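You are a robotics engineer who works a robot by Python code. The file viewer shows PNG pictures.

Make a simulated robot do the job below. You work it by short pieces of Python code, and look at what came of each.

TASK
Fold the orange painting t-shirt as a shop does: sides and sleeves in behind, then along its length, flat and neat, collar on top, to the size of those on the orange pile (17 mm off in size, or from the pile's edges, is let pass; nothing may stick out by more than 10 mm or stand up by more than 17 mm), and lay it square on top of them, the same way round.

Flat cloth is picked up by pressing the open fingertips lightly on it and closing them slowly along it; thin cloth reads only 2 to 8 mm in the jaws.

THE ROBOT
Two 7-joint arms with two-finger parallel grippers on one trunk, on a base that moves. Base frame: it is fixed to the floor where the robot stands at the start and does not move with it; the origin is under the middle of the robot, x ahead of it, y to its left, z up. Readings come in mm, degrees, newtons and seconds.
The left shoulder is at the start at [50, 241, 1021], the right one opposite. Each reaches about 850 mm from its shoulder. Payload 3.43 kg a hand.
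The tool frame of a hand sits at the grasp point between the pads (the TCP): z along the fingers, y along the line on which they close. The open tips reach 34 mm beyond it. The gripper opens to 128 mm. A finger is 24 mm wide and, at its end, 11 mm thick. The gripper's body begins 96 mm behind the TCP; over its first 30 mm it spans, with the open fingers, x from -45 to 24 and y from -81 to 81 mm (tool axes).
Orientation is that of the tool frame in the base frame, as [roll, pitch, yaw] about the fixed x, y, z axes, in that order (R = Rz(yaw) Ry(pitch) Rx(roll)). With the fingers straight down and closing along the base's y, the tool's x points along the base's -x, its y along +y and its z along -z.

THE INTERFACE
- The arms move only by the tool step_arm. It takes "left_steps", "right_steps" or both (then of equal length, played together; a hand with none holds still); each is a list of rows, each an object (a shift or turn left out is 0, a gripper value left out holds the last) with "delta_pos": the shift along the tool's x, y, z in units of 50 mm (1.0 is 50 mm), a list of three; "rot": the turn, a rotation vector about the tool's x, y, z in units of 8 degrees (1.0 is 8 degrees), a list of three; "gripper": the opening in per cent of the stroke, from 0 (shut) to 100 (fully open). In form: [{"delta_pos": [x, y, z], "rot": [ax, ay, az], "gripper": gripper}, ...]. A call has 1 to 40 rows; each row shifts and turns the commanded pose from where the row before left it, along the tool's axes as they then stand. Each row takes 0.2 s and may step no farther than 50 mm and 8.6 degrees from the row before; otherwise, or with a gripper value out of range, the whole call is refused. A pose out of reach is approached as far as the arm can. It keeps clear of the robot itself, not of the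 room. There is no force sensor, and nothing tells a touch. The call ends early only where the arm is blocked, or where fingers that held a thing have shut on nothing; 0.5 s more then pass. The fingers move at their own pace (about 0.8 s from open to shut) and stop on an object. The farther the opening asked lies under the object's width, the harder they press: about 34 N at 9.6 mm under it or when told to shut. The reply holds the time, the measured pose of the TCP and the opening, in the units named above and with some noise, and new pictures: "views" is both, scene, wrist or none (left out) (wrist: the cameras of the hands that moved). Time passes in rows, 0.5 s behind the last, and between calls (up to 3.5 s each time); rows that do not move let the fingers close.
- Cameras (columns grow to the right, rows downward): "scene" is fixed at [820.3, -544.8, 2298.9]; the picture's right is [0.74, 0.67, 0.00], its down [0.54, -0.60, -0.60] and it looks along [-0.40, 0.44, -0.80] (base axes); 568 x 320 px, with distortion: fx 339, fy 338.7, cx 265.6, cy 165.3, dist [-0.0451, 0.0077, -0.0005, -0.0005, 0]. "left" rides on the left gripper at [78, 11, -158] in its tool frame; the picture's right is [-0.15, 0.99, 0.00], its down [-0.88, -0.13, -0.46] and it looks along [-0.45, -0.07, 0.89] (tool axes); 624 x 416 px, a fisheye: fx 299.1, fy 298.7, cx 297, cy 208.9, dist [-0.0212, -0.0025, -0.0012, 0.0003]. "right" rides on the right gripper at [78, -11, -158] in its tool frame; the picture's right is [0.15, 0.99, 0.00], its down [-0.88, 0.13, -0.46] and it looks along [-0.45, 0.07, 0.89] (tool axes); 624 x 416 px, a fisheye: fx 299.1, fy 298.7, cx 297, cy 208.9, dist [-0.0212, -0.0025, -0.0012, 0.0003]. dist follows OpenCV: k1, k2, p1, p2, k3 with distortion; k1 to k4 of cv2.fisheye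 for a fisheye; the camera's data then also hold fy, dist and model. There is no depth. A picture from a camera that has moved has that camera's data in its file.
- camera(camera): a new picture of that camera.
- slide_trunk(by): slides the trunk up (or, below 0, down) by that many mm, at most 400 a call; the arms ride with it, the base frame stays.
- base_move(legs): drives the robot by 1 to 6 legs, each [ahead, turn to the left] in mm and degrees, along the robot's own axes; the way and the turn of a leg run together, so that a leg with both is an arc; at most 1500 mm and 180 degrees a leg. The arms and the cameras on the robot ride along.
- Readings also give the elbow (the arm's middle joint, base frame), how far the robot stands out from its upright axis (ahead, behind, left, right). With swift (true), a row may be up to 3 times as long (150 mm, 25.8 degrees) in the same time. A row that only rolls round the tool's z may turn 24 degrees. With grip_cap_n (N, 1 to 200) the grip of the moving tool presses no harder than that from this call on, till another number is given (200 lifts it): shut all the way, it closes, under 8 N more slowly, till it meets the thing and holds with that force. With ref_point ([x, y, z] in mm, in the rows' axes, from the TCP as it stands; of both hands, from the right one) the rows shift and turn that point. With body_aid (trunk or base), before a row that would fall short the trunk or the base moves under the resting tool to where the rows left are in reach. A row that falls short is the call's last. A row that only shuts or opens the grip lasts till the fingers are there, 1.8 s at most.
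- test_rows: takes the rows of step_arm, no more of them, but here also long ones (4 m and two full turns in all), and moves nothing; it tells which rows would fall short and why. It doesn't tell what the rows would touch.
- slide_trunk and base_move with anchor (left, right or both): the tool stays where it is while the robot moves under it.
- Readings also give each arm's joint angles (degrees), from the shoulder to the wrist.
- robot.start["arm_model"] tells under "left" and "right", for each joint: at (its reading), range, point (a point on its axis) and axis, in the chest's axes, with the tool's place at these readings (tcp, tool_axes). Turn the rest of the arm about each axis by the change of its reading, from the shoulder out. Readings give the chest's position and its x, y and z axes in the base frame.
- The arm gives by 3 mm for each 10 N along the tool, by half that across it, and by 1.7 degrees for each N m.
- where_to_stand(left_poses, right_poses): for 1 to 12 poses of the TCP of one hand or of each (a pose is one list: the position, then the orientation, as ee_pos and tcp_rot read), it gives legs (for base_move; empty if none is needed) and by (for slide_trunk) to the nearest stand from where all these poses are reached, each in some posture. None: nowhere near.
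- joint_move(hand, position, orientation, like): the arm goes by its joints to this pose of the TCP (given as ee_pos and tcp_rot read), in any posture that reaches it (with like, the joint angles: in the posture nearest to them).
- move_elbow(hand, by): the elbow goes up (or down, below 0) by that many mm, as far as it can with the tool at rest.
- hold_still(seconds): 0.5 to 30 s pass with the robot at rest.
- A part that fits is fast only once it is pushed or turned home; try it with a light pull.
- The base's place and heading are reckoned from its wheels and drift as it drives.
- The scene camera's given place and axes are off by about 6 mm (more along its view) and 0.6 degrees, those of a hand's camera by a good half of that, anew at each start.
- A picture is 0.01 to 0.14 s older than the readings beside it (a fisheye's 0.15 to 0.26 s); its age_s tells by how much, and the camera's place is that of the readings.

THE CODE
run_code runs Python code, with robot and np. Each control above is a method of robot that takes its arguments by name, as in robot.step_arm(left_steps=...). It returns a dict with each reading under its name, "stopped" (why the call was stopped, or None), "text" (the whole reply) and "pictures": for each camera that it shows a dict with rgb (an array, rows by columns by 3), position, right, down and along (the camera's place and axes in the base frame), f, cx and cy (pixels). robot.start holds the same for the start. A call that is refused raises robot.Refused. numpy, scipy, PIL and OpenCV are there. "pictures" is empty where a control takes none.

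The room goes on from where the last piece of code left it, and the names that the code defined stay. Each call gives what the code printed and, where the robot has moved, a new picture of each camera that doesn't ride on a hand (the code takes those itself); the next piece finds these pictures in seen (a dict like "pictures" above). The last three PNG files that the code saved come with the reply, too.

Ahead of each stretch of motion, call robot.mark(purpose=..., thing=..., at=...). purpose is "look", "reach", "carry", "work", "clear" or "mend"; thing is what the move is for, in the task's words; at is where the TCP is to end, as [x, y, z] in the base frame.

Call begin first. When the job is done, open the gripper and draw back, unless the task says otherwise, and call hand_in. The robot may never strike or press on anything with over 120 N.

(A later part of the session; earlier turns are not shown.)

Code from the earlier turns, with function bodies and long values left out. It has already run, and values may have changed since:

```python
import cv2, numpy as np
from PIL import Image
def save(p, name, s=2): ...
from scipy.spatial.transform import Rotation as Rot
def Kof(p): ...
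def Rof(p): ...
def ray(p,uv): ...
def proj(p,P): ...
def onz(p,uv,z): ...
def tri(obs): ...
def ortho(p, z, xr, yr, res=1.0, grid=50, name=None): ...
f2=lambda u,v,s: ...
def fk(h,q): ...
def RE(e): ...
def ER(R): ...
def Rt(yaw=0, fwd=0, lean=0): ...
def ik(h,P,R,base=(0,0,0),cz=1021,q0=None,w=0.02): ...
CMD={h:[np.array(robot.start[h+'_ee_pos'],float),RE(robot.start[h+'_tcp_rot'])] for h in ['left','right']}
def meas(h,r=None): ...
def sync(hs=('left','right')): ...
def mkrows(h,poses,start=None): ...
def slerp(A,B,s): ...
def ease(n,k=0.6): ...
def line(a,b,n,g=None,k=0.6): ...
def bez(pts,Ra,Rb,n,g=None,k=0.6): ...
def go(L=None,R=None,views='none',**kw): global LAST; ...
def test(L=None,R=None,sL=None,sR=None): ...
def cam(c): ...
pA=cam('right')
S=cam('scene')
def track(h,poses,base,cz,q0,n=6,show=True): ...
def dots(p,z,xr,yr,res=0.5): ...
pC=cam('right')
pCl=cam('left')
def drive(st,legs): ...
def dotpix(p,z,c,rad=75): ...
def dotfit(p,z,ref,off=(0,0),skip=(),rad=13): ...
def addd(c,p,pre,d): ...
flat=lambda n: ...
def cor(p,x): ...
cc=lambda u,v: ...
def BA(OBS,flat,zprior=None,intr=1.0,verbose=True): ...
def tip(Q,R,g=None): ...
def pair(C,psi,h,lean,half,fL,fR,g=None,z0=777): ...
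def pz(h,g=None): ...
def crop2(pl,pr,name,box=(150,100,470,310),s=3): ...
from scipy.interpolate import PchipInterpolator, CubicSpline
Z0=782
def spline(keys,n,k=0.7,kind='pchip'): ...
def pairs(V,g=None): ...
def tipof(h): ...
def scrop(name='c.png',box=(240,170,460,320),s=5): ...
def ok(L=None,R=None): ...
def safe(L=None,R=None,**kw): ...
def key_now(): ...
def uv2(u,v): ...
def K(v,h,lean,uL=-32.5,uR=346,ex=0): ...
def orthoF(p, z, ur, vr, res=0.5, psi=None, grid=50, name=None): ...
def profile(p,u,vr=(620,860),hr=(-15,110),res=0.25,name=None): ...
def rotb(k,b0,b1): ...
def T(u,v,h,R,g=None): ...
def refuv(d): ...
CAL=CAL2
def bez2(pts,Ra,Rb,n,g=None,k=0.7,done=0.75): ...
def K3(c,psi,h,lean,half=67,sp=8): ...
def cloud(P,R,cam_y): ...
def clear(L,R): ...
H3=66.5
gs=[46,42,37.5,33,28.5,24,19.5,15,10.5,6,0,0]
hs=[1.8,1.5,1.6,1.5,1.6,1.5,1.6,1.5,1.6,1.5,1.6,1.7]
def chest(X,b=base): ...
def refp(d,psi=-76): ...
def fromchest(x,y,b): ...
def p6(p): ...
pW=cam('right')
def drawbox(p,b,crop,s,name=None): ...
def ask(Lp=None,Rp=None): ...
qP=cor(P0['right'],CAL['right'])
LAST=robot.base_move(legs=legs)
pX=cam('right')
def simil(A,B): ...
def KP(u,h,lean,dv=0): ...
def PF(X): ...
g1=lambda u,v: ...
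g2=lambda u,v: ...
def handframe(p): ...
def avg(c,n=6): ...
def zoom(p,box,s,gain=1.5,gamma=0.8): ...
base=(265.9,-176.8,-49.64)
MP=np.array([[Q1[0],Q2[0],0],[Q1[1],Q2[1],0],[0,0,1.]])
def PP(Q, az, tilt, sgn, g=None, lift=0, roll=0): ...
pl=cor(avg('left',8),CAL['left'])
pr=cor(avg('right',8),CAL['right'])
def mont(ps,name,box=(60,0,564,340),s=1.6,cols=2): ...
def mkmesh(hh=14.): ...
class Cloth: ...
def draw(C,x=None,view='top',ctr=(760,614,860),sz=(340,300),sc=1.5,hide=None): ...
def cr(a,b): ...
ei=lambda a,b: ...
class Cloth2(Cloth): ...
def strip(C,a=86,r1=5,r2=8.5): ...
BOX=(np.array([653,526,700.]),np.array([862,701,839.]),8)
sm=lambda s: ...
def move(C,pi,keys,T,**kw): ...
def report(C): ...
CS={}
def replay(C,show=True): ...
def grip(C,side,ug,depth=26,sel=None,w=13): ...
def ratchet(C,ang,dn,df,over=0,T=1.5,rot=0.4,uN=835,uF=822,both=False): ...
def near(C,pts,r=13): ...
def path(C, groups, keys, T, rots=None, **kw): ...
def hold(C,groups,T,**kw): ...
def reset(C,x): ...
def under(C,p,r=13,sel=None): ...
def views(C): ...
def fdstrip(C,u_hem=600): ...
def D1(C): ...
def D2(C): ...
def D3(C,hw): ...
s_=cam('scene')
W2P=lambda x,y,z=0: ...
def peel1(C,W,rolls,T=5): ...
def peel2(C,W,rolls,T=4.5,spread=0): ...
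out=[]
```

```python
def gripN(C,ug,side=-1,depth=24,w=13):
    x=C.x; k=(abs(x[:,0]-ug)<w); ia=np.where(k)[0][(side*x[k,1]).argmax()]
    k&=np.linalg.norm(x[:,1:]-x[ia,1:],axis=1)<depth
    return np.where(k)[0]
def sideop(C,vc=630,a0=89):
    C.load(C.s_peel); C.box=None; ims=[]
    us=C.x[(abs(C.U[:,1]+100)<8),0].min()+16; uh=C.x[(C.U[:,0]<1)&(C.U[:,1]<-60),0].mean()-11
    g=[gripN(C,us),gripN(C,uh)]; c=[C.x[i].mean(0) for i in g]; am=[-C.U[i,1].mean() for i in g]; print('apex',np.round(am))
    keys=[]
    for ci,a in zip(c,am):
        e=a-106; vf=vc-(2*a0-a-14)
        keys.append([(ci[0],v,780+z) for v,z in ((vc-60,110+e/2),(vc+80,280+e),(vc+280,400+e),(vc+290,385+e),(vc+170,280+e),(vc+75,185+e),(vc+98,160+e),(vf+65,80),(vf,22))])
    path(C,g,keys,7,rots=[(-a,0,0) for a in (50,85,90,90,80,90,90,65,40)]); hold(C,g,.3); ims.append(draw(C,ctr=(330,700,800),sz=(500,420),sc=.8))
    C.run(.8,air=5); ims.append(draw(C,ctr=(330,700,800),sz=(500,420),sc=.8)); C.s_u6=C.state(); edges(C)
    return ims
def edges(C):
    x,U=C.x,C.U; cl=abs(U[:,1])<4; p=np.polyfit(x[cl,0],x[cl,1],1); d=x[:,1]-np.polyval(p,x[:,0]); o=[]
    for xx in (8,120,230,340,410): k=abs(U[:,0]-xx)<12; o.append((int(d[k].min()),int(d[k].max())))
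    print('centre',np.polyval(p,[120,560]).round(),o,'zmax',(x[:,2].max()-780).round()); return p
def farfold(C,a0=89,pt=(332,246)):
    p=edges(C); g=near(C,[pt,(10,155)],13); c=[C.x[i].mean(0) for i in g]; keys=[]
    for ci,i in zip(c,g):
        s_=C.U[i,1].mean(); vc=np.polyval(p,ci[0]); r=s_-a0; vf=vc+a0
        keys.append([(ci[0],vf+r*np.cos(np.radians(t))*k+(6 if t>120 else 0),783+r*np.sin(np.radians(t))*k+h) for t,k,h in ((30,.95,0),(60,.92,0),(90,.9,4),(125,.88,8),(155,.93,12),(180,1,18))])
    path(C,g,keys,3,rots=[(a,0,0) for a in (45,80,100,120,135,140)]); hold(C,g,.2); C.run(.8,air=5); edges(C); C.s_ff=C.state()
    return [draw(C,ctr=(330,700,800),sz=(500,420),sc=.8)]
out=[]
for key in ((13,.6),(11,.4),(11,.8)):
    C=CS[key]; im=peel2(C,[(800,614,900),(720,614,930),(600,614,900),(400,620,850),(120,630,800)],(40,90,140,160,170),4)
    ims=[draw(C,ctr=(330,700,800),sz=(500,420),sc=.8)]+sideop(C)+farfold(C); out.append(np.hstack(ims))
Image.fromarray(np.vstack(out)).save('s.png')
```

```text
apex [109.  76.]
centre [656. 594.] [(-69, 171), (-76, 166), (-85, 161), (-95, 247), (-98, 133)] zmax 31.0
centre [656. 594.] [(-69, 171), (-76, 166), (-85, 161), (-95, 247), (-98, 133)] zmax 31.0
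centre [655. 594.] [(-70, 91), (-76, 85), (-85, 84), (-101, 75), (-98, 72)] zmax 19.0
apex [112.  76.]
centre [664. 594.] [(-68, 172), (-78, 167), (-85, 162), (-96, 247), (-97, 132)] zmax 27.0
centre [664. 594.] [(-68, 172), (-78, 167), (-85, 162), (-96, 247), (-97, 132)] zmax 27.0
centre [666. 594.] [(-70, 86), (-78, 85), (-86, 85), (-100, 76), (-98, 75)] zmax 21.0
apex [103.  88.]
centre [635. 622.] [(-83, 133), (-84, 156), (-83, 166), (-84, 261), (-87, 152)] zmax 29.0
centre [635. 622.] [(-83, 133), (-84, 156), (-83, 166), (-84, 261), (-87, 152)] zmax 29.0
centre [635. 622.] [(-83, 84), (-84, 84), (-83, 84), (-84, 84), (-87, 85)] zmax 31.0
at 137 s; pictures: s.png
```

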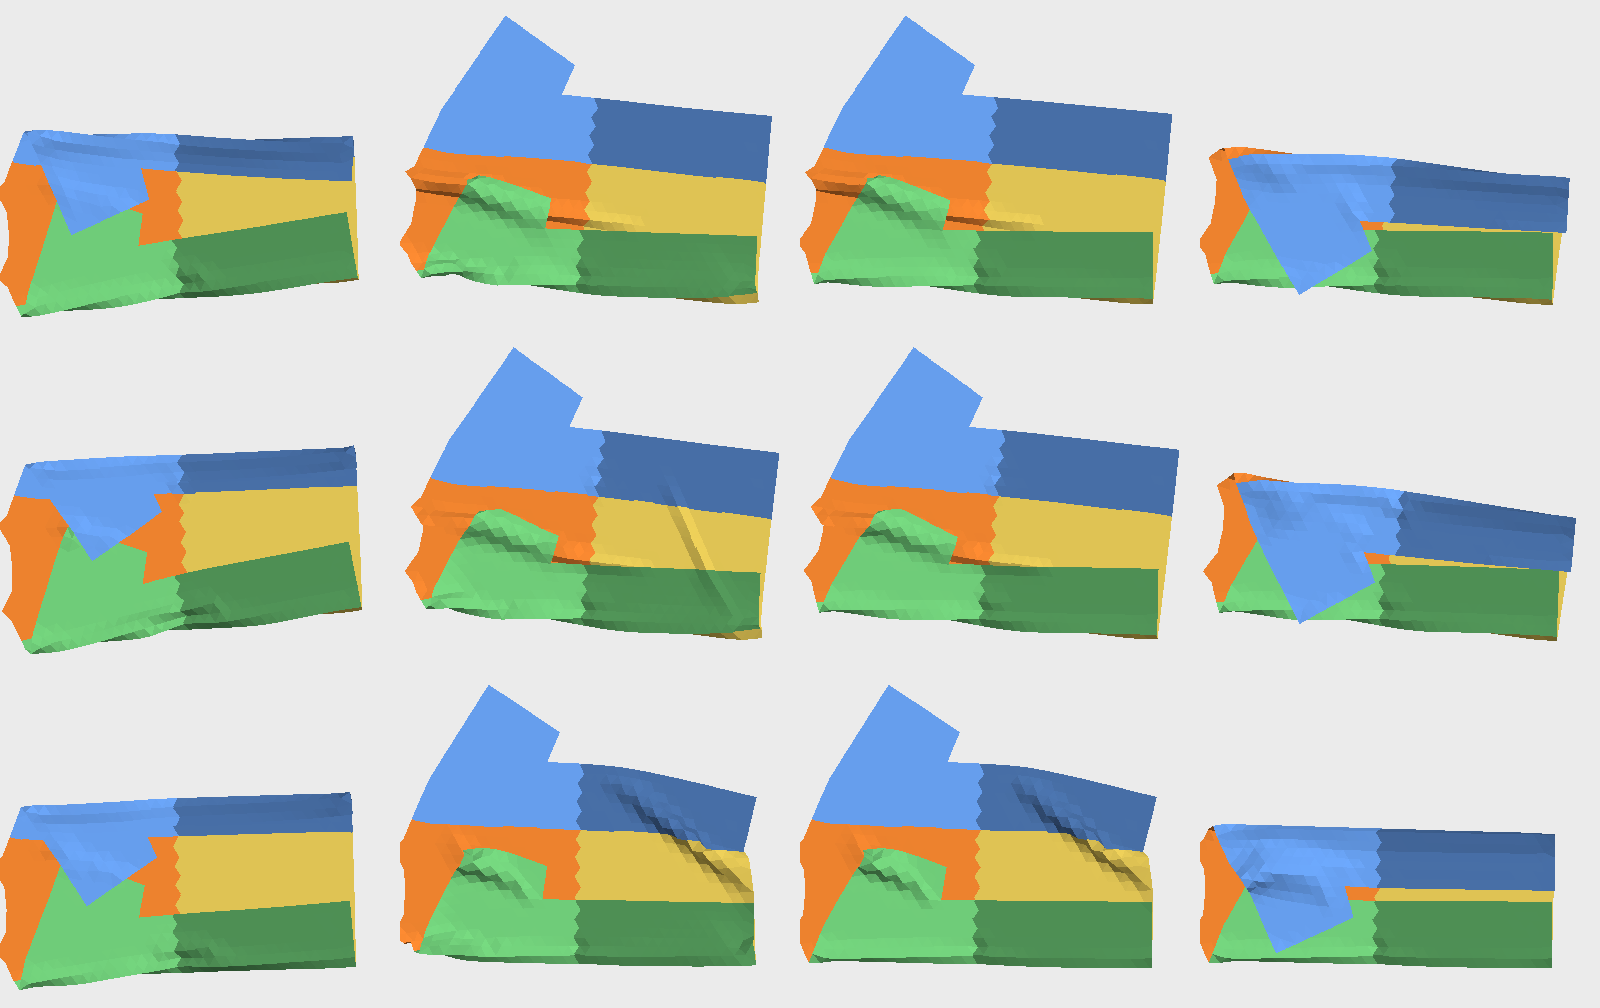

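```python
def GR(ca,tx=0,ty=0):
    # ca: where the hand camera (tool x) points, world azimuth; (tx,ty): degrees by which the fingertips point off the vertical
    c,s=np.cos(np.radians(ca)),np.sin(np.radians(ca)); x=np.array([c,s,0]); z=np.array([0,0,-1.]); R=np.array([x,np.cross(z,x),z]).T
    return Rot.from_rotvec(np.radians([ty,-tx,0])).as_matrix()@R
def unG(R):
    z=R[:,2]; t=np.degrees(np.arccos(-z[2])); d=z[:2]/(np.linalg.norm(z[:2])+1e-12); tx,ty=t*d
    x=Rot.from_rotvec(np.radians([ty,-tx,0])).as_matrix().T@R[:,0]; return np.degrees(np.arctan2(x[1],x[0])),tx,ty
def GP(k,g=None): return tip(k[:3],GR(*k[3:6]),g)
def key(h): return np.r_[tipof(h),unG(CMD[h][1])]
def kP(Q,ca,tu,tv):  # key given in the pile's frame
    return np.r_[MP@np.array(Q,float),ca-76,(MP@[tu,tv,0])[:2]]
def curve(KL,KR,n,k=0.7,w=1.6):
    Ks=[np.array(K,float) for K in (KL,KR) if K is not None]
    d=np.max([np.sqrt((np.diff(K[:,:3],axis=0)**2).sum(1)+w*w*(np.diff(K[:,3:6],axis=0)**2).sum(1)*4) for K in Ks],0)+1e-3
    s=np.r_[0,np.cumsum(d)]/d.sum(); o=[PchipInterpolator(s,K)(ease(n,k)) for K in Ks]
    return [o.pop(0) if K is not None else None for K in (KL,KR)]
def poses(V,g=None):
    if V is None: return None
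    return [GP(v,(v[6] if len(v)>6 else (g[i] if isinstance(g,(list,np.ndarray)) else g))) for i,v in enumerate(V)]
def steps(h,P):
    rw=mkrows(h,P); return round(max(np.linalg.norm(r['delta_pos']) for r in rw)*50,1),round(max(np.linalg.norm(r['rot']) for r in rw)*8,1)
print(key('left'),key('right'))
for nm,ps in (('R+',PP((835,526,856),50,50,1)),('R-',PP((835,526,856),50,50,-1)),('L',PP((822,701,857),-12,45,-1)),('L2',PP((822,701,857),-20,45,-1))):
    ca,tx,ty=unG(ps[1]); print(nm,ca+76,MP.T@[tx,ty,0],'y',MP.T@ps[1][:,1])
qL0=LAST['left_joint angles']; qR0=LAST['right_joint angles']
KL=[key('left'),kP((800,712,905),170,42,-10),kP((824,703,858),170,44,-12),kP((795,700,915),150,38,-10),kP((720,700,940),110,25,-10),kP((600,703,905),60,8,-10),kP((450,710,840),25,0,-10)]
KR=[key('right'),kP((820,495,900),20,30,38),kP((836,526,856),20,30,38),kP((800,528,915),55,28,36),kP((720,528,940),100,20,34),kP((600,530,905),150,8,30),kP((450,535,840),185,0,20)]
track('left',[GP(k)[:2] for k in KL],base,1112.5,qL0); track('right',[GP(k)[:2] for k in KR],base,1112.5,qR0)
print(clear([GP(k) for k in KL],[GP(k) for k in KR]))
```

```text
[ 846.6 -500.8 1004.    11.9   -2.9  -23.2] [ 678.  -541.3 1004.    15.1   13.1  -19.3]
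R+ -11.659225576666813 [32.1 38.3  0. ] y [ 0.  -0.7 -0.7]
R- 168.3407744233332 [32.1 38.3  0. ] y [-0.   0.7  0.7]
L 184.7307975472754 [44.  -9.4  0. ] y [-0.   1.  -0.2]
L2 187.23631347517073 [ 42.3 -15.4   0. ] y [ 0.   0.9 -0.3]
left [ 848.3 -487.4 1035.2] [106.5  41.8 -91.6  69.4 105.8 -80.9 -89.8] e 0.0 elb [ 780.  -113.5 1181.3] wr [ 859.8 -394.6 1251.9]
left [ 884.1 -580.7  929.8] [ 91.8  38.9 -95.6  63.9 107.6 -45.3 -17.8] e 0.0 elb [ 782.9 -136.1 1118.5] wr [ 882.4 -419.2 1101.9]
left [ 882.  -605.2  881.8] [ 84.6  34.1 -92.9  56.3 110.9 -40.6 -25. ] e 0.0 elb [ 774.5 -160.  1086.1] wr [ 885.6 -436.5 1046.8]
left [ 871.8 -580.5  941.3] [ 93.8  37.1 -94.9  63.2 106.1 -51.3 -34.8] e 0.0 elb [ 780.  -145.4 1127.8] wr [ 873.7 -431.  1123.9]
left [ 855.5 -514.   970.3] [ 99.9  41.2 -94.3  68.6 106.  -69.7 -70.4] e 0.0 elb [ 783.5 -121.4 1153.4] wr [ 870.  -408.  1180.7]
left [ 831.8 -406.1  938.2] [ 100.    50.2  -95.2   80.3  105.3  -84.9 -116.5] e 0.0 elb [ 790.3  -73.6 1147.8] wr [ 863.7 -364.4 1168.3]
left [ 803.5 -263.4  873.5] [  95.7   71.6  -98.1  103.1  101.1  -86.2 -150.6] e 0.0 elb [ 776.7   39.2 1121.3] wr [ 843.4 -253.5 1105.9]
right [ 670.5 -530.1 1035.2] [111.6  -5.5 -92.7  67.7 -91.2  89.4   8.1] e 0.0 elb [ 337.2 -556.3 1224.6] wr [ 618.2 -452.6 1251.9]
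right [ 655.5 -665.4  922.6] [  85.1   27.3  -89.6   95.1 -132.4   55.4   86.9] e 0.0 elb [ 203.6 -667.7 1088.3] wr [ 494.7 -592.8 1079.3]
right [ 689.4 -673.5  878.6] [  81.1   20.9  -91.3   84.1 -135.3   49.8   85.7] e 0.0 elb [ 234.2 -653.9 1065.9] wr [ 528.7 -600.8 1035.3]
right [ 683.6 -638.7  938.8] [  94.1   19.7  -97.    89.8 -123.5   54.5   55. ] e 0.0 elb [ 241.9 -653.7 1131.5] wr [ 529.5 -570.3 1104. ]
right [ 665.8 -564.8  966.3] [ 103.9   17.4 -100.    96.5 -109.3   56.7   15.1] e 0.0 elb [ 248.5 -642.7 1181.3] wr [ 522.1 -522.2 1148.5]
right [ 641.9 -453.7  934.1] [ 105.8   10.5 -101.9  102.2 -100.    55.9  -25.5] e 0.0 elb [ 278.9 -622.1 1192.6] wr [ 520.2 -451.6 1136.3]
right [ 616.7 -310.   871.9] [ 102.9   -8.6 -103.1   99.1  -94.5   58.9  -47.7] e 0.0 elb [ 356.8 -554.7 1175.9] wr [ 538.4 -329.5 1093.7]
[ 69.2 162.1 126.9 116.1 157.4 116.1  75.2]
at 137 s; pictures: none, as the robot has not moved
```

```python
KL=[key('left'),kP((745,708,955),140,34,-8),kP((803,712,900),176,43,-10)]
KR=[key('right'),kP((760,510,965),45,27,25),kP((822,497,900),5,30,38)]
VL,VR=curve(KL,KR,14,k=.6)
L,R=poses(VL,60),poses(VR,60)
print(steps('left',L),steps('right',R),clear(L,R).min())
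robot.mark(purpose='mend',thing='shoulders of the orange t-shirt, to refold it',at=[float(v) for v in GP(kP((836,526,856),5,30,38))[0]])
r=safe(L,R)
p1l=cor(avg('left',6),CAL['left']); p1r=cor(avg('right',6),CAL['right'])
Image.fromarray(zoom(p1l,(110,0,510,300),3.4,1.4)).save('l.png'); Image.fromarray(zoom(p1r,(110,0,510,300),3.4,1.4)).save('r.png')
print(PF(p1l['position']),PF(p1r['position']))
```

```text
(np.float64(14.8), np.float64(8.7)) (np.float64(17.4), np.float64(9.2)) 74.1354561079421
Traceback (most recent call last):
  File "code85", line 7, in <module>
    r=safe(L,R)
  File "code24", line 12, in safe
    if ok(L,R): return go(L=L,R=R,**kw)
                       ~~^^^^^^^^^^^^^^
  File "code6", line 37, in go
    r=robot.step_arm(**a,**kw); LAST=r; LOG.append(r)
Refused: row 6 steps farther than a row can; nothing moved
at 137 s; pictures: scene
```

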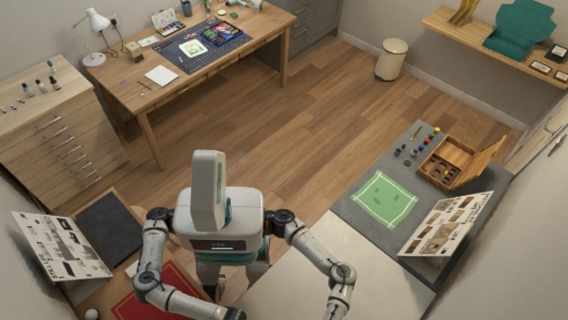

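```python
def plan(KL,KR,k=.6,n0=4,vmax=42,rmax=8.2,w=1.6):
    for n in range(n0,81):
        VL,VR=curve(KL,KR,n,k,w); L,R=poses(VL),poses(VR)
        st=[steps(h,P) for h,P in (('left',L),('right',R)) if P]
        if all(a<=vmax and b<=rmax for a,b in st): break
    print('rows',n,st,'clear',round(clear(L,R).min()) if L and R else None); return L,R
def setg(P,g): return None if P is None else [(p[0],p[1],(g[i] if isinstance(g,(list,np.ndarray)) else g)) for i,p in enumerate(P)]
L,R=plan(KL,KR)
r=safe(setg(L,60),setg(R,60))
p1l=cor(avg('left',6),CAL['left']); p1r=cor(avg('right',6),CAL['right'])
Image.fromarray(zoom(p1l,(110,0,510,300),3.4,1.4)).save('l.png'); Image.fromarray(zoom(p1r,(110,0,510,300),3.4,1.4)).save('r.png')
print(PF(p1l['position']),PF(p1r['position']))
```

```text
rows 16 [(np.float64(13.0), np.float64(7.7)), (np.float64(15.2), np.float64(8.0))] clear 73
left at [ 884.3 -583.5  924.7] err [-0.4 -0.3  0.3] ang 0.2 gap 59.8 q [90.9, 38.8, -95.4, 63.6, 107.8, -43.9, -12.4] elb [783.0, -137.0, 1114.0]
right at [ 658.4 -666.9  923. ] err [ 0.5 -0.   0.4] ang 0.1 gap 60.5 q [87.1, 26.8, -92.0, 94.2, -131.1, 53.9, 102.7] elb [207.0, -667.0, 1097.0]
t 140.5 stopped None chest [265.9, -176.6, 1112.3]
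[622.2 754.7 981.1] [ 797.5  386.9 1076.2]
at 140 s; pictures: scene, l.png, r.png
```

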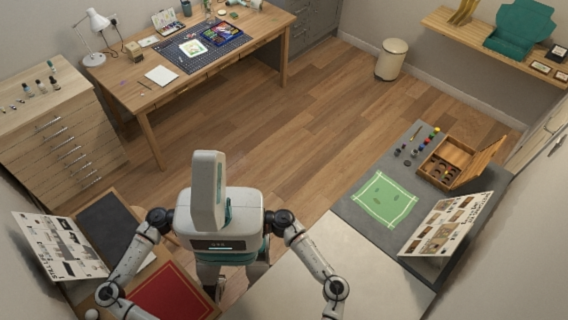

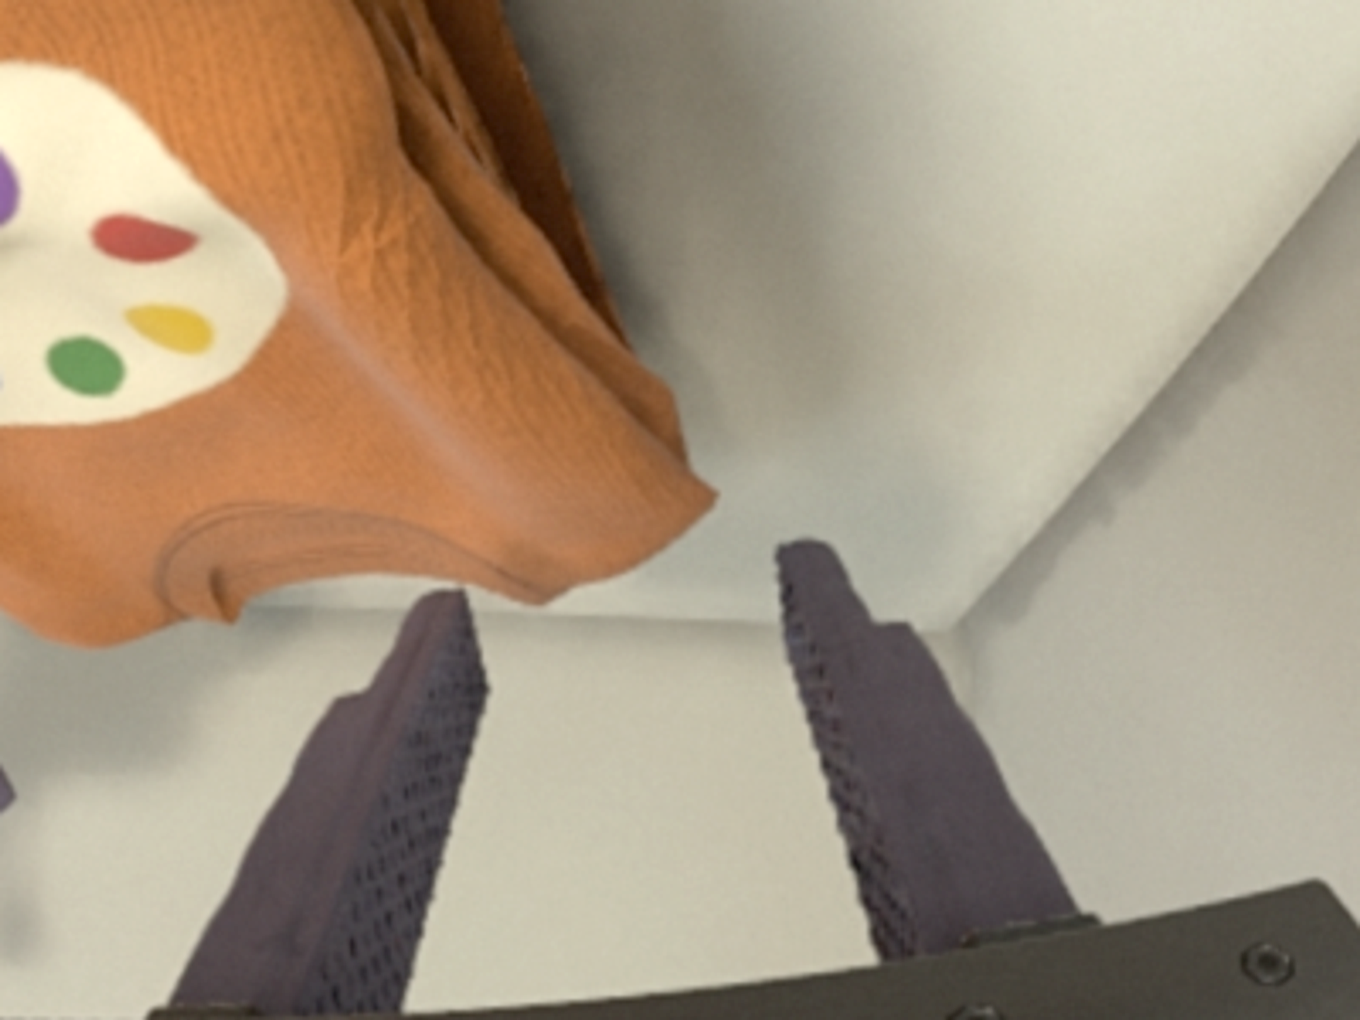

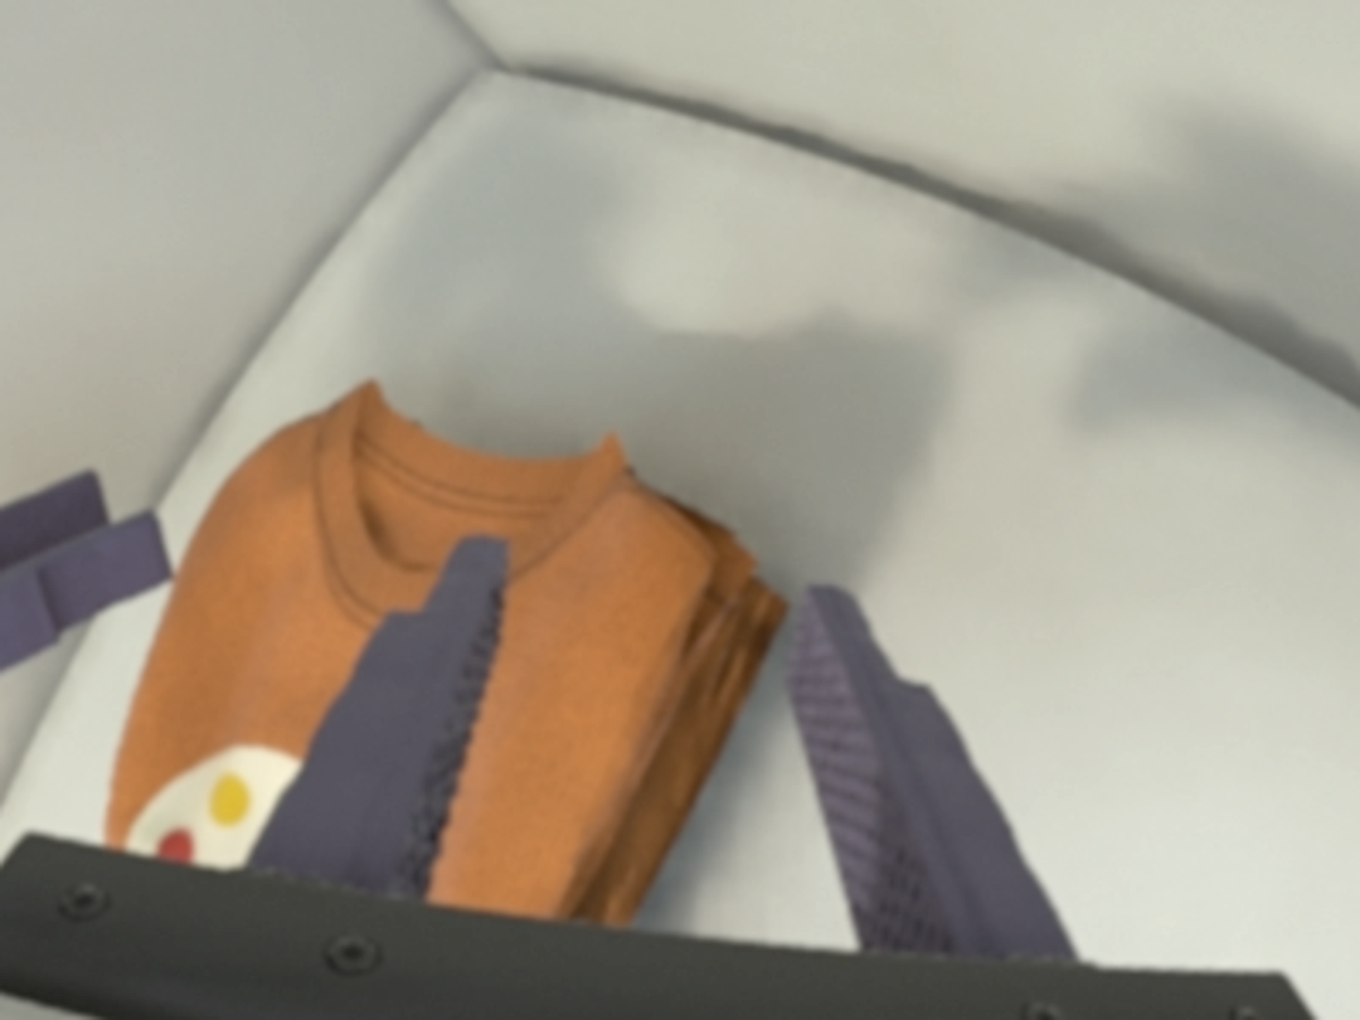

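```python
def gridz(p,box,s,gain=1.5,gamma=.8,st=10):
    im=zoom(p,box,s,gain,gamma).copy()
    for u in range((box[0]//st+1)*st,box[2],st):
        x=int((u-box[0]+.5)*s); cv2.line(im,(x,0),(x,8),(0,0,255),1); cv2.putText(im,str(u),(x-12,22),0,.4,(0,0,255),1)
    for v in range((box[1]//st+1)*st,box[3],st):
        y=int((v-box[1]+.5)*s); cv2.line(im,(0,y),(8,y),(0,0,255),1); cv2.putText(im,str(v),(10,y+4),0,.4,(0,0,255),1)
    return im
def px(box,s): return lambda x,y:(box[0]+(x+.5)/s-.5,box[1]+(y+.5)/s-.5)
p1r=cor(avg('right',12),CAL['right'])
Image.fromarray(gridz(p1r,(260,115,360,245),9,1.6)).save('r.png')
fl=px((110,0),3.4); fr=fl; f0l=px((200,60),6); f0r=px((205,0),6)
def T3(*o):
    X,e=tri(list(o)); return PF(X),e
print('far corner',T3((p1l,fl(717,494)),(pl,f0l(925,102)),(pr,f0r(1015,108))))
print('far tip',T3((p1l,fl(545,603)),(pl,f0l(1106,332)),(pr,f0r(1143,388)),(p1r,fr(373,380))))
print('near tip',T3((p1l,fl(235,623)),(pl,f0l(1092,724)),(pr,f0r(1051,808)),(p1r,fr(613,433))))
print('near corner',T3((pr,f0r(945,1015)),(p1r,fr(716,555))))
print('hem far',T3((p1l,fl(672,390)),(pl,f0l(790,142))))
```

```text
far corner (array([836.1, 724.2, 854.5]), [array([-1.5, -1. ]), array([-1.4, -0.2]), array([ 1.9, -0.2])])
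far tip (array([879.1, 665.6, 859.6]), [array([-2.9, -1. ]), array([ 0.4, -1.1]), array([ 1.4, -0.8]), array([0.2, 0.8])])
near tip (array([875.1, 559.5, 856.4]), [array([-2. , -1.7]), array([ 0.5, -0.4]), array([ 1.6, -0.5]), array([-0.2,  0.4])])
near corner (array([845.9, 508. , 865.5]), [array([ 0.2, -0.1]), array([0.1, 0.3])])
hem far (array([813.1, 717.9, 839.8]), [array([-1.1,  0.4]), array([-0.2, -0.7])])
at 140 s; pictures: r.png
```

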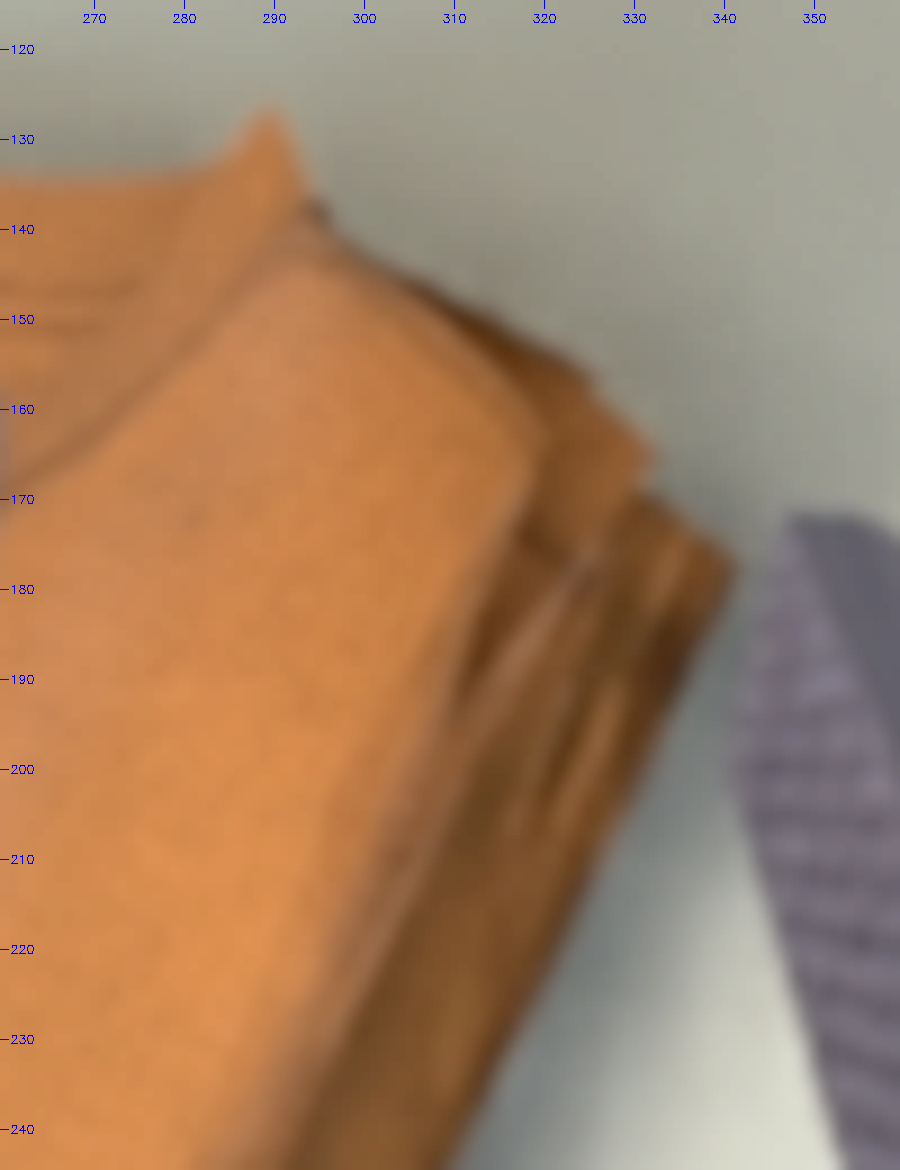

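```python
for nm,uv in (('apex',(319.5,163)),('apex edge',(311,187)),('apex edge2',(304,205)),('hem ridge',(326,178)),('hem ridge2',(310,203)),('hem ridge3',(298,230)),('hem corner',(332,165)),('hem end',(325,156)),('pile foot',(341,177)),('pile foot2',(314,235))):
    print(nm,[PF(onz(p1r,uv,z)[0]).round() for z in (865,850,840,830,800,782)])
print()
for nm,xy in (('hem',(672,390)),('hem2',(600,305)),('hem3',(520,205)),('apex',(690,465)),('apex2',(580,355)),('apex3',(480,245))):
    print(nm,[PF(onz(p1l,fl(*xy),z)[0]).round() for z in (860,850,840,830)])
# height map of the top by plane sweep over the still pictures
def sweep(ps,ur,vr,zs,res=1.5,win=9):
    best=[]
    for z in zs:
        ims=[cv2.GaussianBlur(orthoF(p,z,ur,vr,res,psi=-76,grid=0).astype(np.float32).sum(2),(0,0),.7) for p in ps]
        ims=[np.log(i+5) for i in ims]; ims=[i-cv2.GaussianBlur(i,(0,0),5) for i in ims]
        best.append(cv2.GaussianBlur(np.var(ims,0),(0,0),win/2))
    return np.array(zs)[np.argmin(best,0)]
for nm,q in (('green',((p1l,fl(85,365)),(pl,f0l(568,720)),(pr,f0r(565,460)))),('yellow',((p1l,fl(171,327)),(pl,f0l(525,618)),(pr,f0r(563,321)),(p1r,fr(229,800)))),('red',((p1l,fl(143,238)),(pl,f0l(401,608)),(pr,f0r(457,228))))):
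    print(nm,T3(*q))
```

```text
apex [array([846., 509., 865.]), array([849., 518., 850.]), array([852., 524., 840.]), array([854., 529., 830.]), array([861., 547., 800.]), array([865., 557., 782.])]
apex edge [array([824., 508., 865.]), array([826., 517., 850.]), array([828., 523., 840.]), array([829., 528., 830.]), array([833., 546., 800.]), array([835., 556., 782.])]
apex edge2 [array([808., 508., 865.]), array([809., 517., 850.]), array([810., 523., 840.]), array([810., 528., 830.]), array([812., 546., 800.]), array([813., 556., 782.])]
hem ridge [array([835., 498., 865.]), array([838., 506., 850.]), array([840., 512., 840.]), array([842., 517., 830.]), array([847., 533., 800.]), array([850., 542., 782.])]
hem ridge2 [array([812., 504., 865.]), array([813., 512., 850.]), array([813., 518., 840.]), array([814., 523., 830.]), array([816., 540., 800.]), array([817., 550., 782.])]
hem ridge3 [array([788., 505., 865.]), array([787., 513., 850.]), array([786., 519., 840.]), array([786., 525., 830.]), array([785., 541., 800.]), array([784., 551., 782.])]
hem corner [array([847., 497., 865.]), array([851., 505., 850.]), array([853., 511., 840.]), array([855., 516., 830.]), array([862., 531., 800.]), array([867., 541., 782.])]
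hem end [array([853., 507., 865.]), array([857., 515., 850.]), array([860., 521., 840.]), array([862., 526., 830.]), array([870., 543., 800.]), array([875., 554., 782.])]
pile foot [array([840., 486., 865.]), array([843., 493., 850.]), array([845., 498., 840.]), array([847., 502., 830.]), array([852., 517., 800.]), array([856., 525., 782.])]
pile foot2 [array([789., 490., 865.]), array([788., 497., 850.]), array([788., 502., 840.]), array([787., 507., 830.]), array([786., 522., 800.]), array([785., 530., 782.])]

hem [array([786., 724., 860.]), array([799., 721., 850.]), array([813., 719., 840.]), array([826., 716., 830.])]
hem2 [array([757., 717., 860.]), array([768., 713., 850.]), array([779., 710., 840.]), array([790., 707., 830.])]
hem3 [array([729., 710., 860.]), array([738., 707., 850.]), array([747., 703., 840.]), array([756., 699., 830.])]
apex [array([815., 723., 860.]), array([830., 720., 850.]), array([846., 717., 840.]), array([862., 715., 830.])]
apex2 [array([771., 709., 860.]), array([783., 705., 850.]), array([795., 702., 840.]), array([807., 698., 830.])]
apex3 [array([737., 701., 860.]), array([746., 697., 850.]), array([756., 692., 840.]), array([765., 688., 830.])]
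green (array([735.8, 614.6, 863.3]), [array([-1.6, -1.3]), array([ 0.4, -0.2]), array([ 0.9, -0.3])])
yellow (array([729.4, 642.7, 867.6]), [array([-2.4, -0.6]), array([ 0.3, -0.2]), array([ 1.1, -1.2]), array([0.7, 0.4])])
red (array([704.8, 655.1, 870.6]), [array([-2. , -1.3]), array([ 0.1, -0.4]), array([ 1. , -0.2])])
at 140 s; pictures: none, as the robot has not moved
```

```python
gL=kP((823,701,857),192,32,-8); gR=kP((835,529,862),3,29,38)
for k_,g_ in ((gL,52),(gR,40)):
    R_=GR(*k_[3:6]); 
    for sy in (1,-1): print([PF(k_[:3]+R_[:,1]*sy*g_/2+R_[:,0]*sx*12).round() for sx in (1,-1)])
KL=[key('left'),kP((818,704,876),188,35,-9),gL]; KR=[key('right'),kP((825,514,879),4,29,38),gR]
L,R=plan(KL,KR,n0=6); n=len(L)
L=setg(L,list(np.linspace(55,52,n))); R=setg(R,[40]*n)
ga=[46,40,34,28,22,16,10,0,0]; gb=[35,30,25,20,15,10,5,0,0]
for i,(a,b) in enumerate(zip(ga,gb)):
    e=np.array([0,0,.35*(1 if i%2 else -1),0,0,0]); L.append(GP(gL+e,a)); R.append(GP(gR+e,b))
r=safe(L,R)
p2l=cor(avg('left',4),CAL['left']); p2r=cor(avg('right',4),CAL['right'])
Image.fromarray(np.hstack([zoom(p2l,(190,60,410,260),4,1.5),zoom(p2r,(190,60,410,260),4,1.5)])).save('l.png')
```

```text
[array([809., 723., 845.]), array([829., 729., 857.])]
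[array([817., 673., 857.]), array([837., 679., 869.])]
[array([850., 512., 856.]), array([829., 514., 845.])]
[array([841., 544., 879.]), array([820., 546., 868.])]
rows 6 [(np.float64(10.6), np.float64(4.5)), (np.float64(13.3), np.float64(0.5))] clear 115
left at [ 878.4 -610.5  886.5] err [-0.9 -0.   1.3] ang 0.3 gap 4.1 q [89.8, 24.3, -97.0, 44.0, 109.0, -54.3, -0.1] elb [754.0, -209.0, 1109.0]
right at [ 692.4 -671.9  884.8] err [0.2 0.3 0.3] ang 0.2 gap 6.5 q [82.6, 20.5, -92.0, 83.2, -131.9, 49.2, 101.3] elb [237.0, -654.0, 1073.0]
t 150.4 stopped None chest [265.7, -176.7, 1112.3]
at 150 s; pictures: scene, l.png
```

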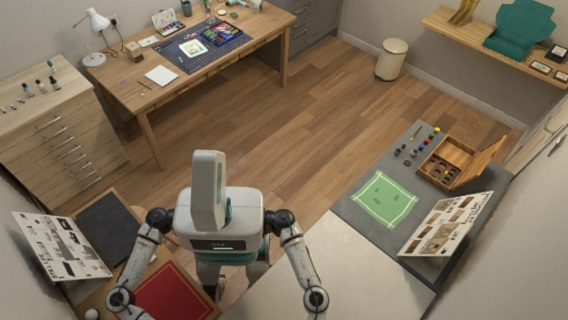

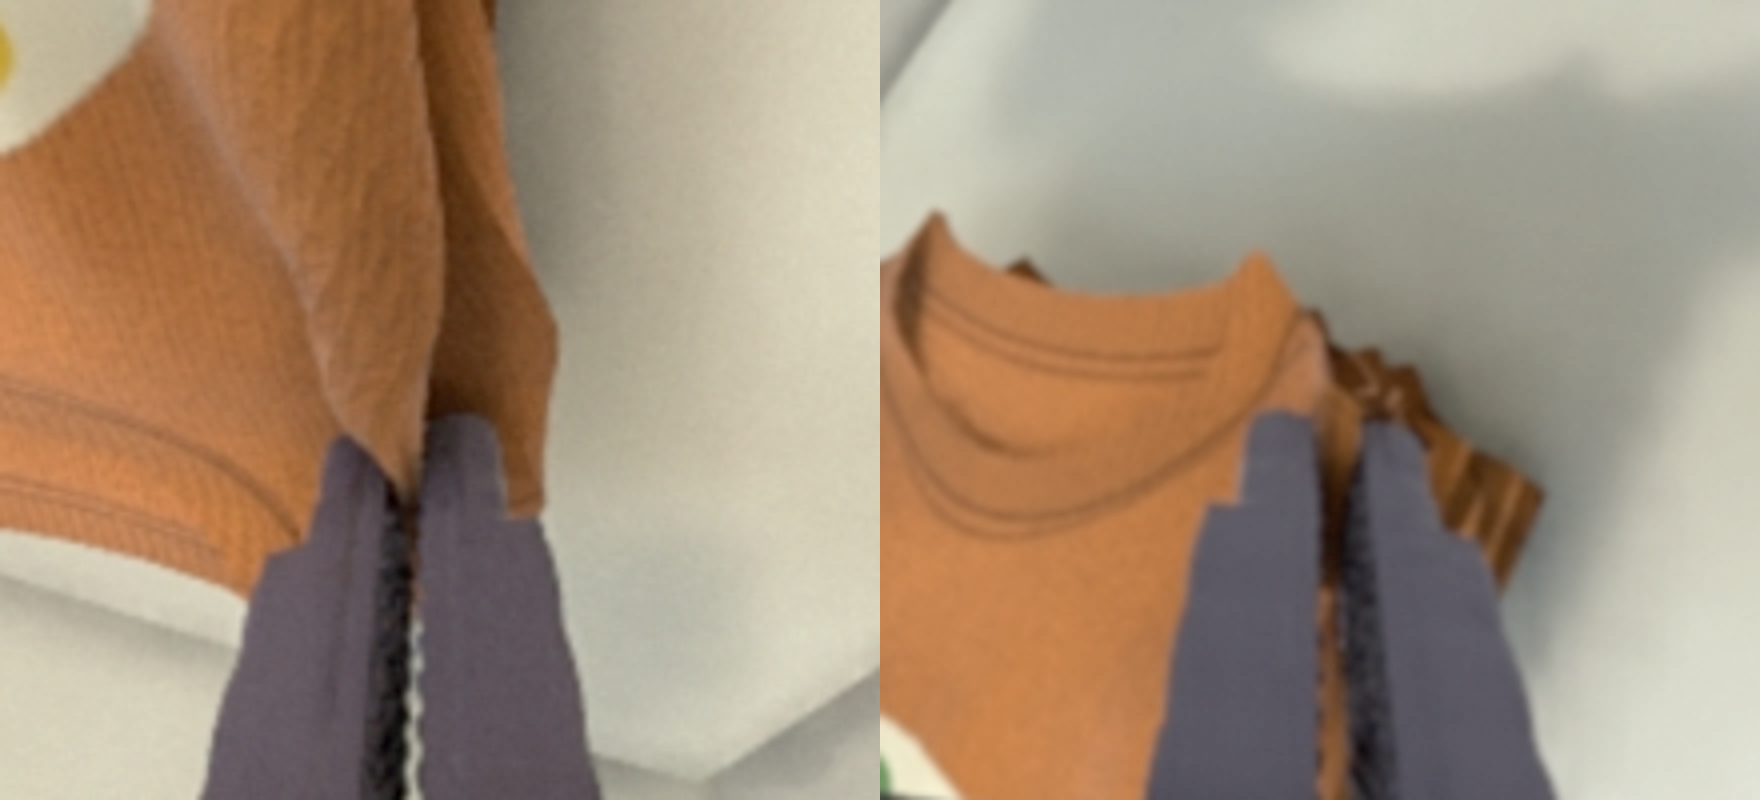

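```python
KL=[key('left'),kP((815,700,885),185,31,-8),kP((797,699,912),168,29,-8)]
KR=[key('right'),kP((828,529,890),10,29,38),kP((806,530,915),27,28,36)]
L,R=plan(KL,KR,n0=5,k=.5)
robot.mark(purpose='mend',thing='top half of the orange t-shirt, peeled back',at=[float(v) for v in GP(kP((450,710,840),40,0,-10))[0]])
r=safe(L,R)
p3l=cor(avg('left',4),CAL['left']); p3r=cor(avg('right',4),CAL['right'])
Image.fromarray(zoom(p3l,(110,0,510,300),3.2,1.4)).save('l.png'); Image.fromarray(zoom(p3r,(110,0,510,300),3.2,1.4)).save('r.png')
```

```text
rows 5 [(np.float64(16.8), np.float64(6.2)), (np.float64(16.4), np.float64(6.4))] clear 108
left at [ 871.1 -587.7  941.5] err [-0.4 -0.5  0.1] ang 0.5 gap 4.1 q [96.5, 27.7, -97.4, 50.0, 108.5, -62.5, -18.9] elb [761.0, -192.0, 1141.0]
right at [ 687.5 -643.7  938.9] err [0.5 0.3 0.1] ang 0.4 gap 6.1 q [93.3, 19.6, -95.9, 88.5, -123.6, 54.4, 81.4] elb [243.0, -654.0, 1127.0]
t 151.9 stopped None chest [266.0, -176.8, 1111.8]
at 152 s; pictures: scene, l.png, r.png
```

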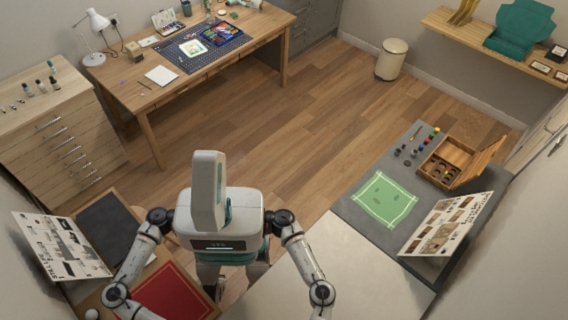

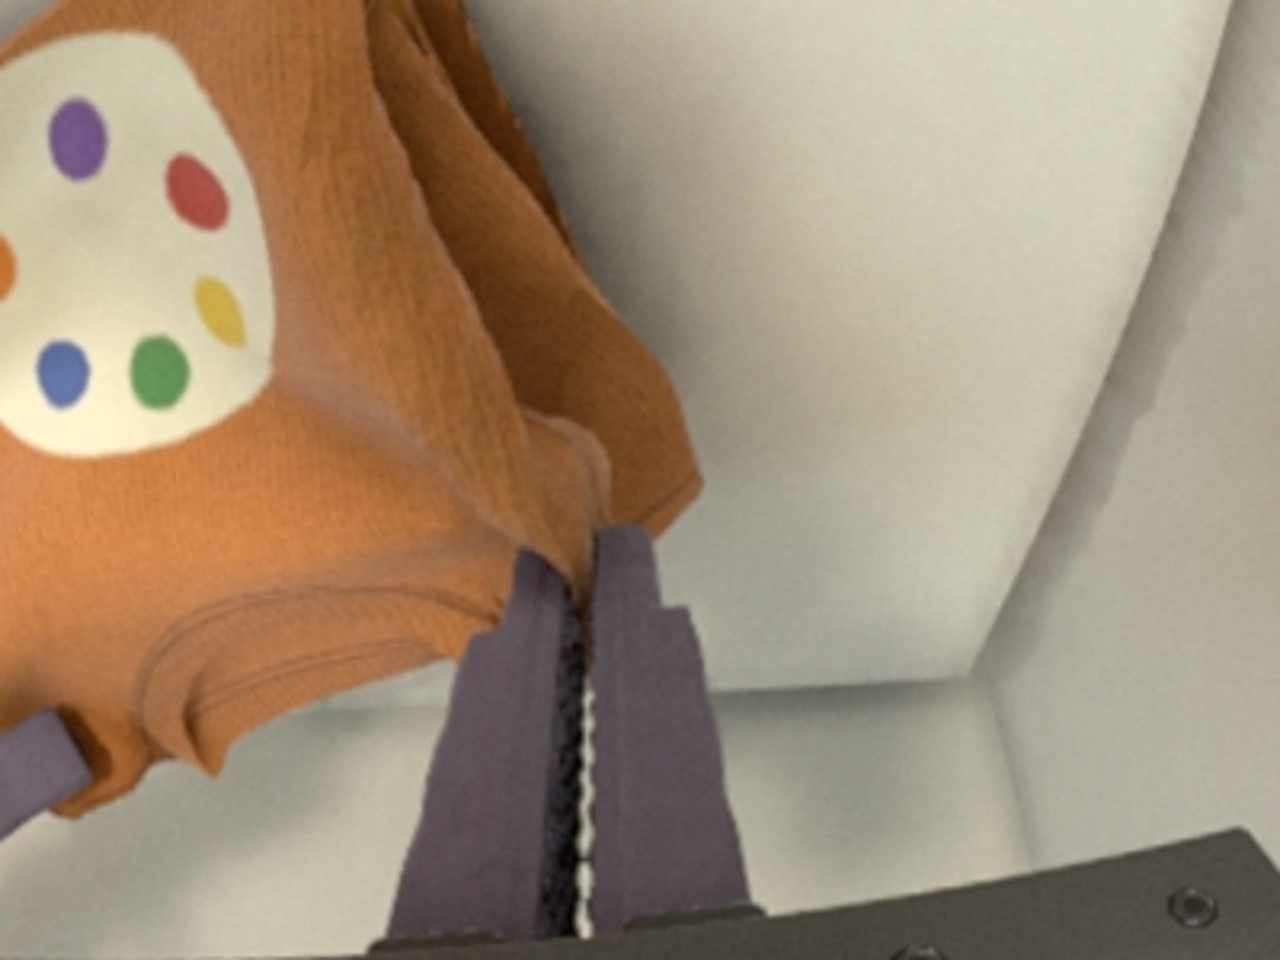

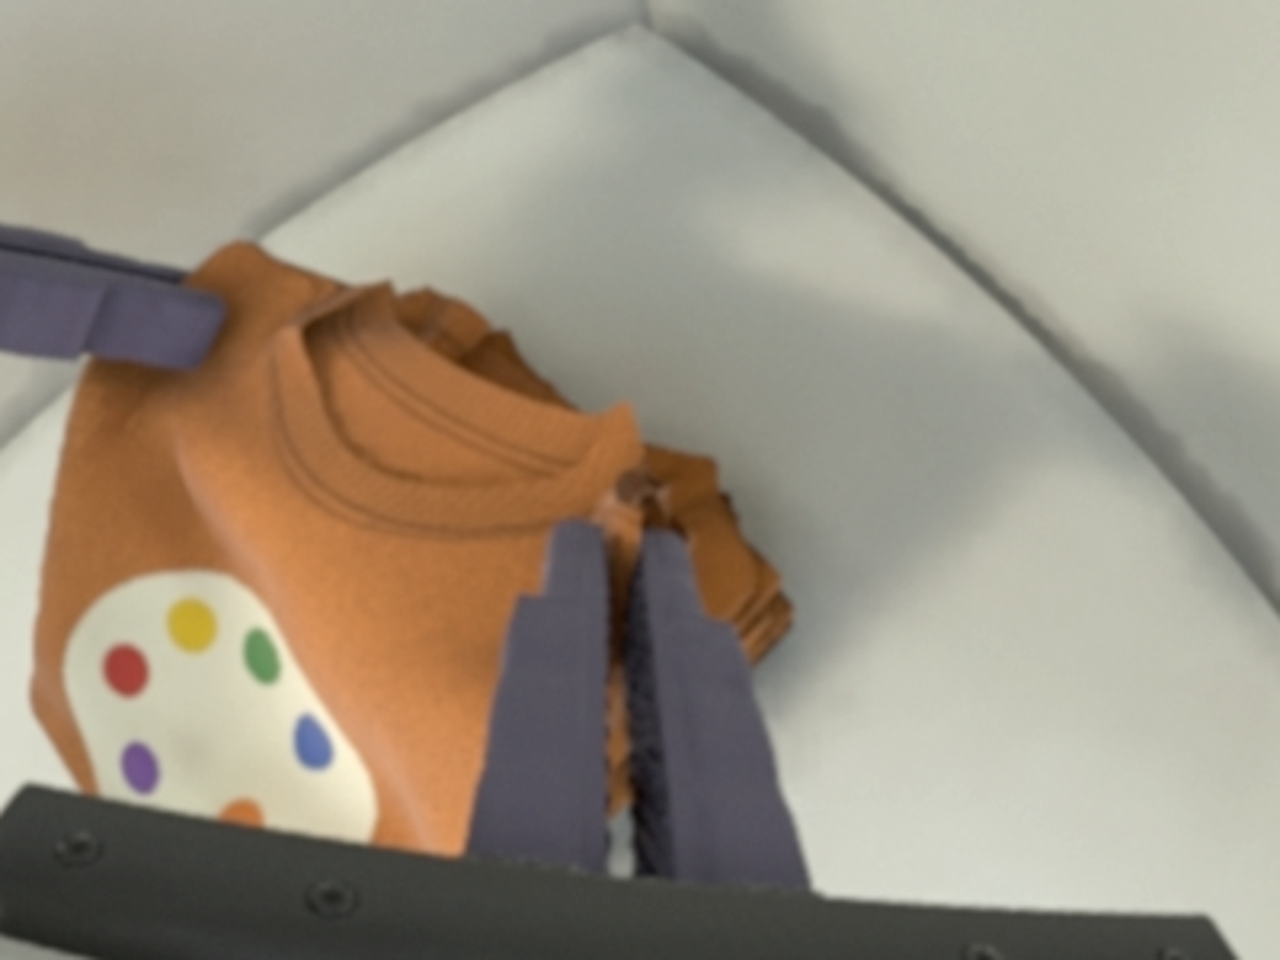

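```python
def peelF(C,W,rolls):
    C.load(C.s_lay); C.box=BOX; g=[grip(C,1,824)[0]]
    path(C,g,[W],4.5,rots=[(0,-a,0) for a in rolls]); hold(C,g,.3,air=5); C.gL=g[0]; C.s_peel=C.state()
    return draw(C,ctr=(380,640,800),sz=(640,560),sc=.7)
def farlift(C,v0=640):
    C.box=None; k=(C.U[:,0]<1)&(C.U[:,1]>60); i=np.where(k)[0][C.x[k,1].argmax()]
    gh=np.where((np.linalg.norm(C.x[:,:2]-C.x[i,:2]-[-8,-8],axis=1)<16)&(C.U[:,0]<40))[0]; g=[C.gL,gh]; c=[C.x[i].mean(0) for i in g]
    sL,sR=[C.U[i,1].mean() for i in g]; e=sR-sL; dx=C.U[g[0],0].mean()-C.U[g[1],0].mean()-12; print('s',sL,sR,dx)
    keys=[[(u0,v,780+z+de) for v,z in ((v0+40,150),(v0,300),(v0,395),(v0+5,390),(v0+130,270),(v0+260,140),(v0+340,50))] for u0,de in ((110,0),(110+dx,e*.8))]
    keys[0][0]=(c[0][0],c[0][1]-30,930); keys[1][0]=(c[1][0],c[1][1]-30,930)
    path(C,g,keys,6,rots=[(a,0,0) for a in (60,90,90,90,70,50,40)]); C.run(.7,air=5); C.s_l1=C.state()
    return draw(C,ctr=(330,800,800),sz=(560,560),sc=.7)
out=[]
for key_ in ((13,.6),(11,.4),(11,.8),(15,.5)):
    C=CS[key_]
    out.append(np.hstack([peelF(C,[(797,699,912),(720,705,935),(600,715,900),(450,730,845),(250,760,830),(100,740,830)],(35,80,120,145,145,145)),farlift(C)]))
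Image.fromarray(np.vstack([np.hstack(out[:2]),np.hstack(out[2:])])).save('s.png')
```

```text
s 133.49292681840942 160.65966908034895 380.3809163053175
s 128.64258579410654 160.65966908034895 383.94372624642534
s 127.77317346514744 121.77285274363011 379.6436553111865
s 130.42221950025038 157.51911379091362 380.1479207956479
at 152 s; pictures: s.png
```

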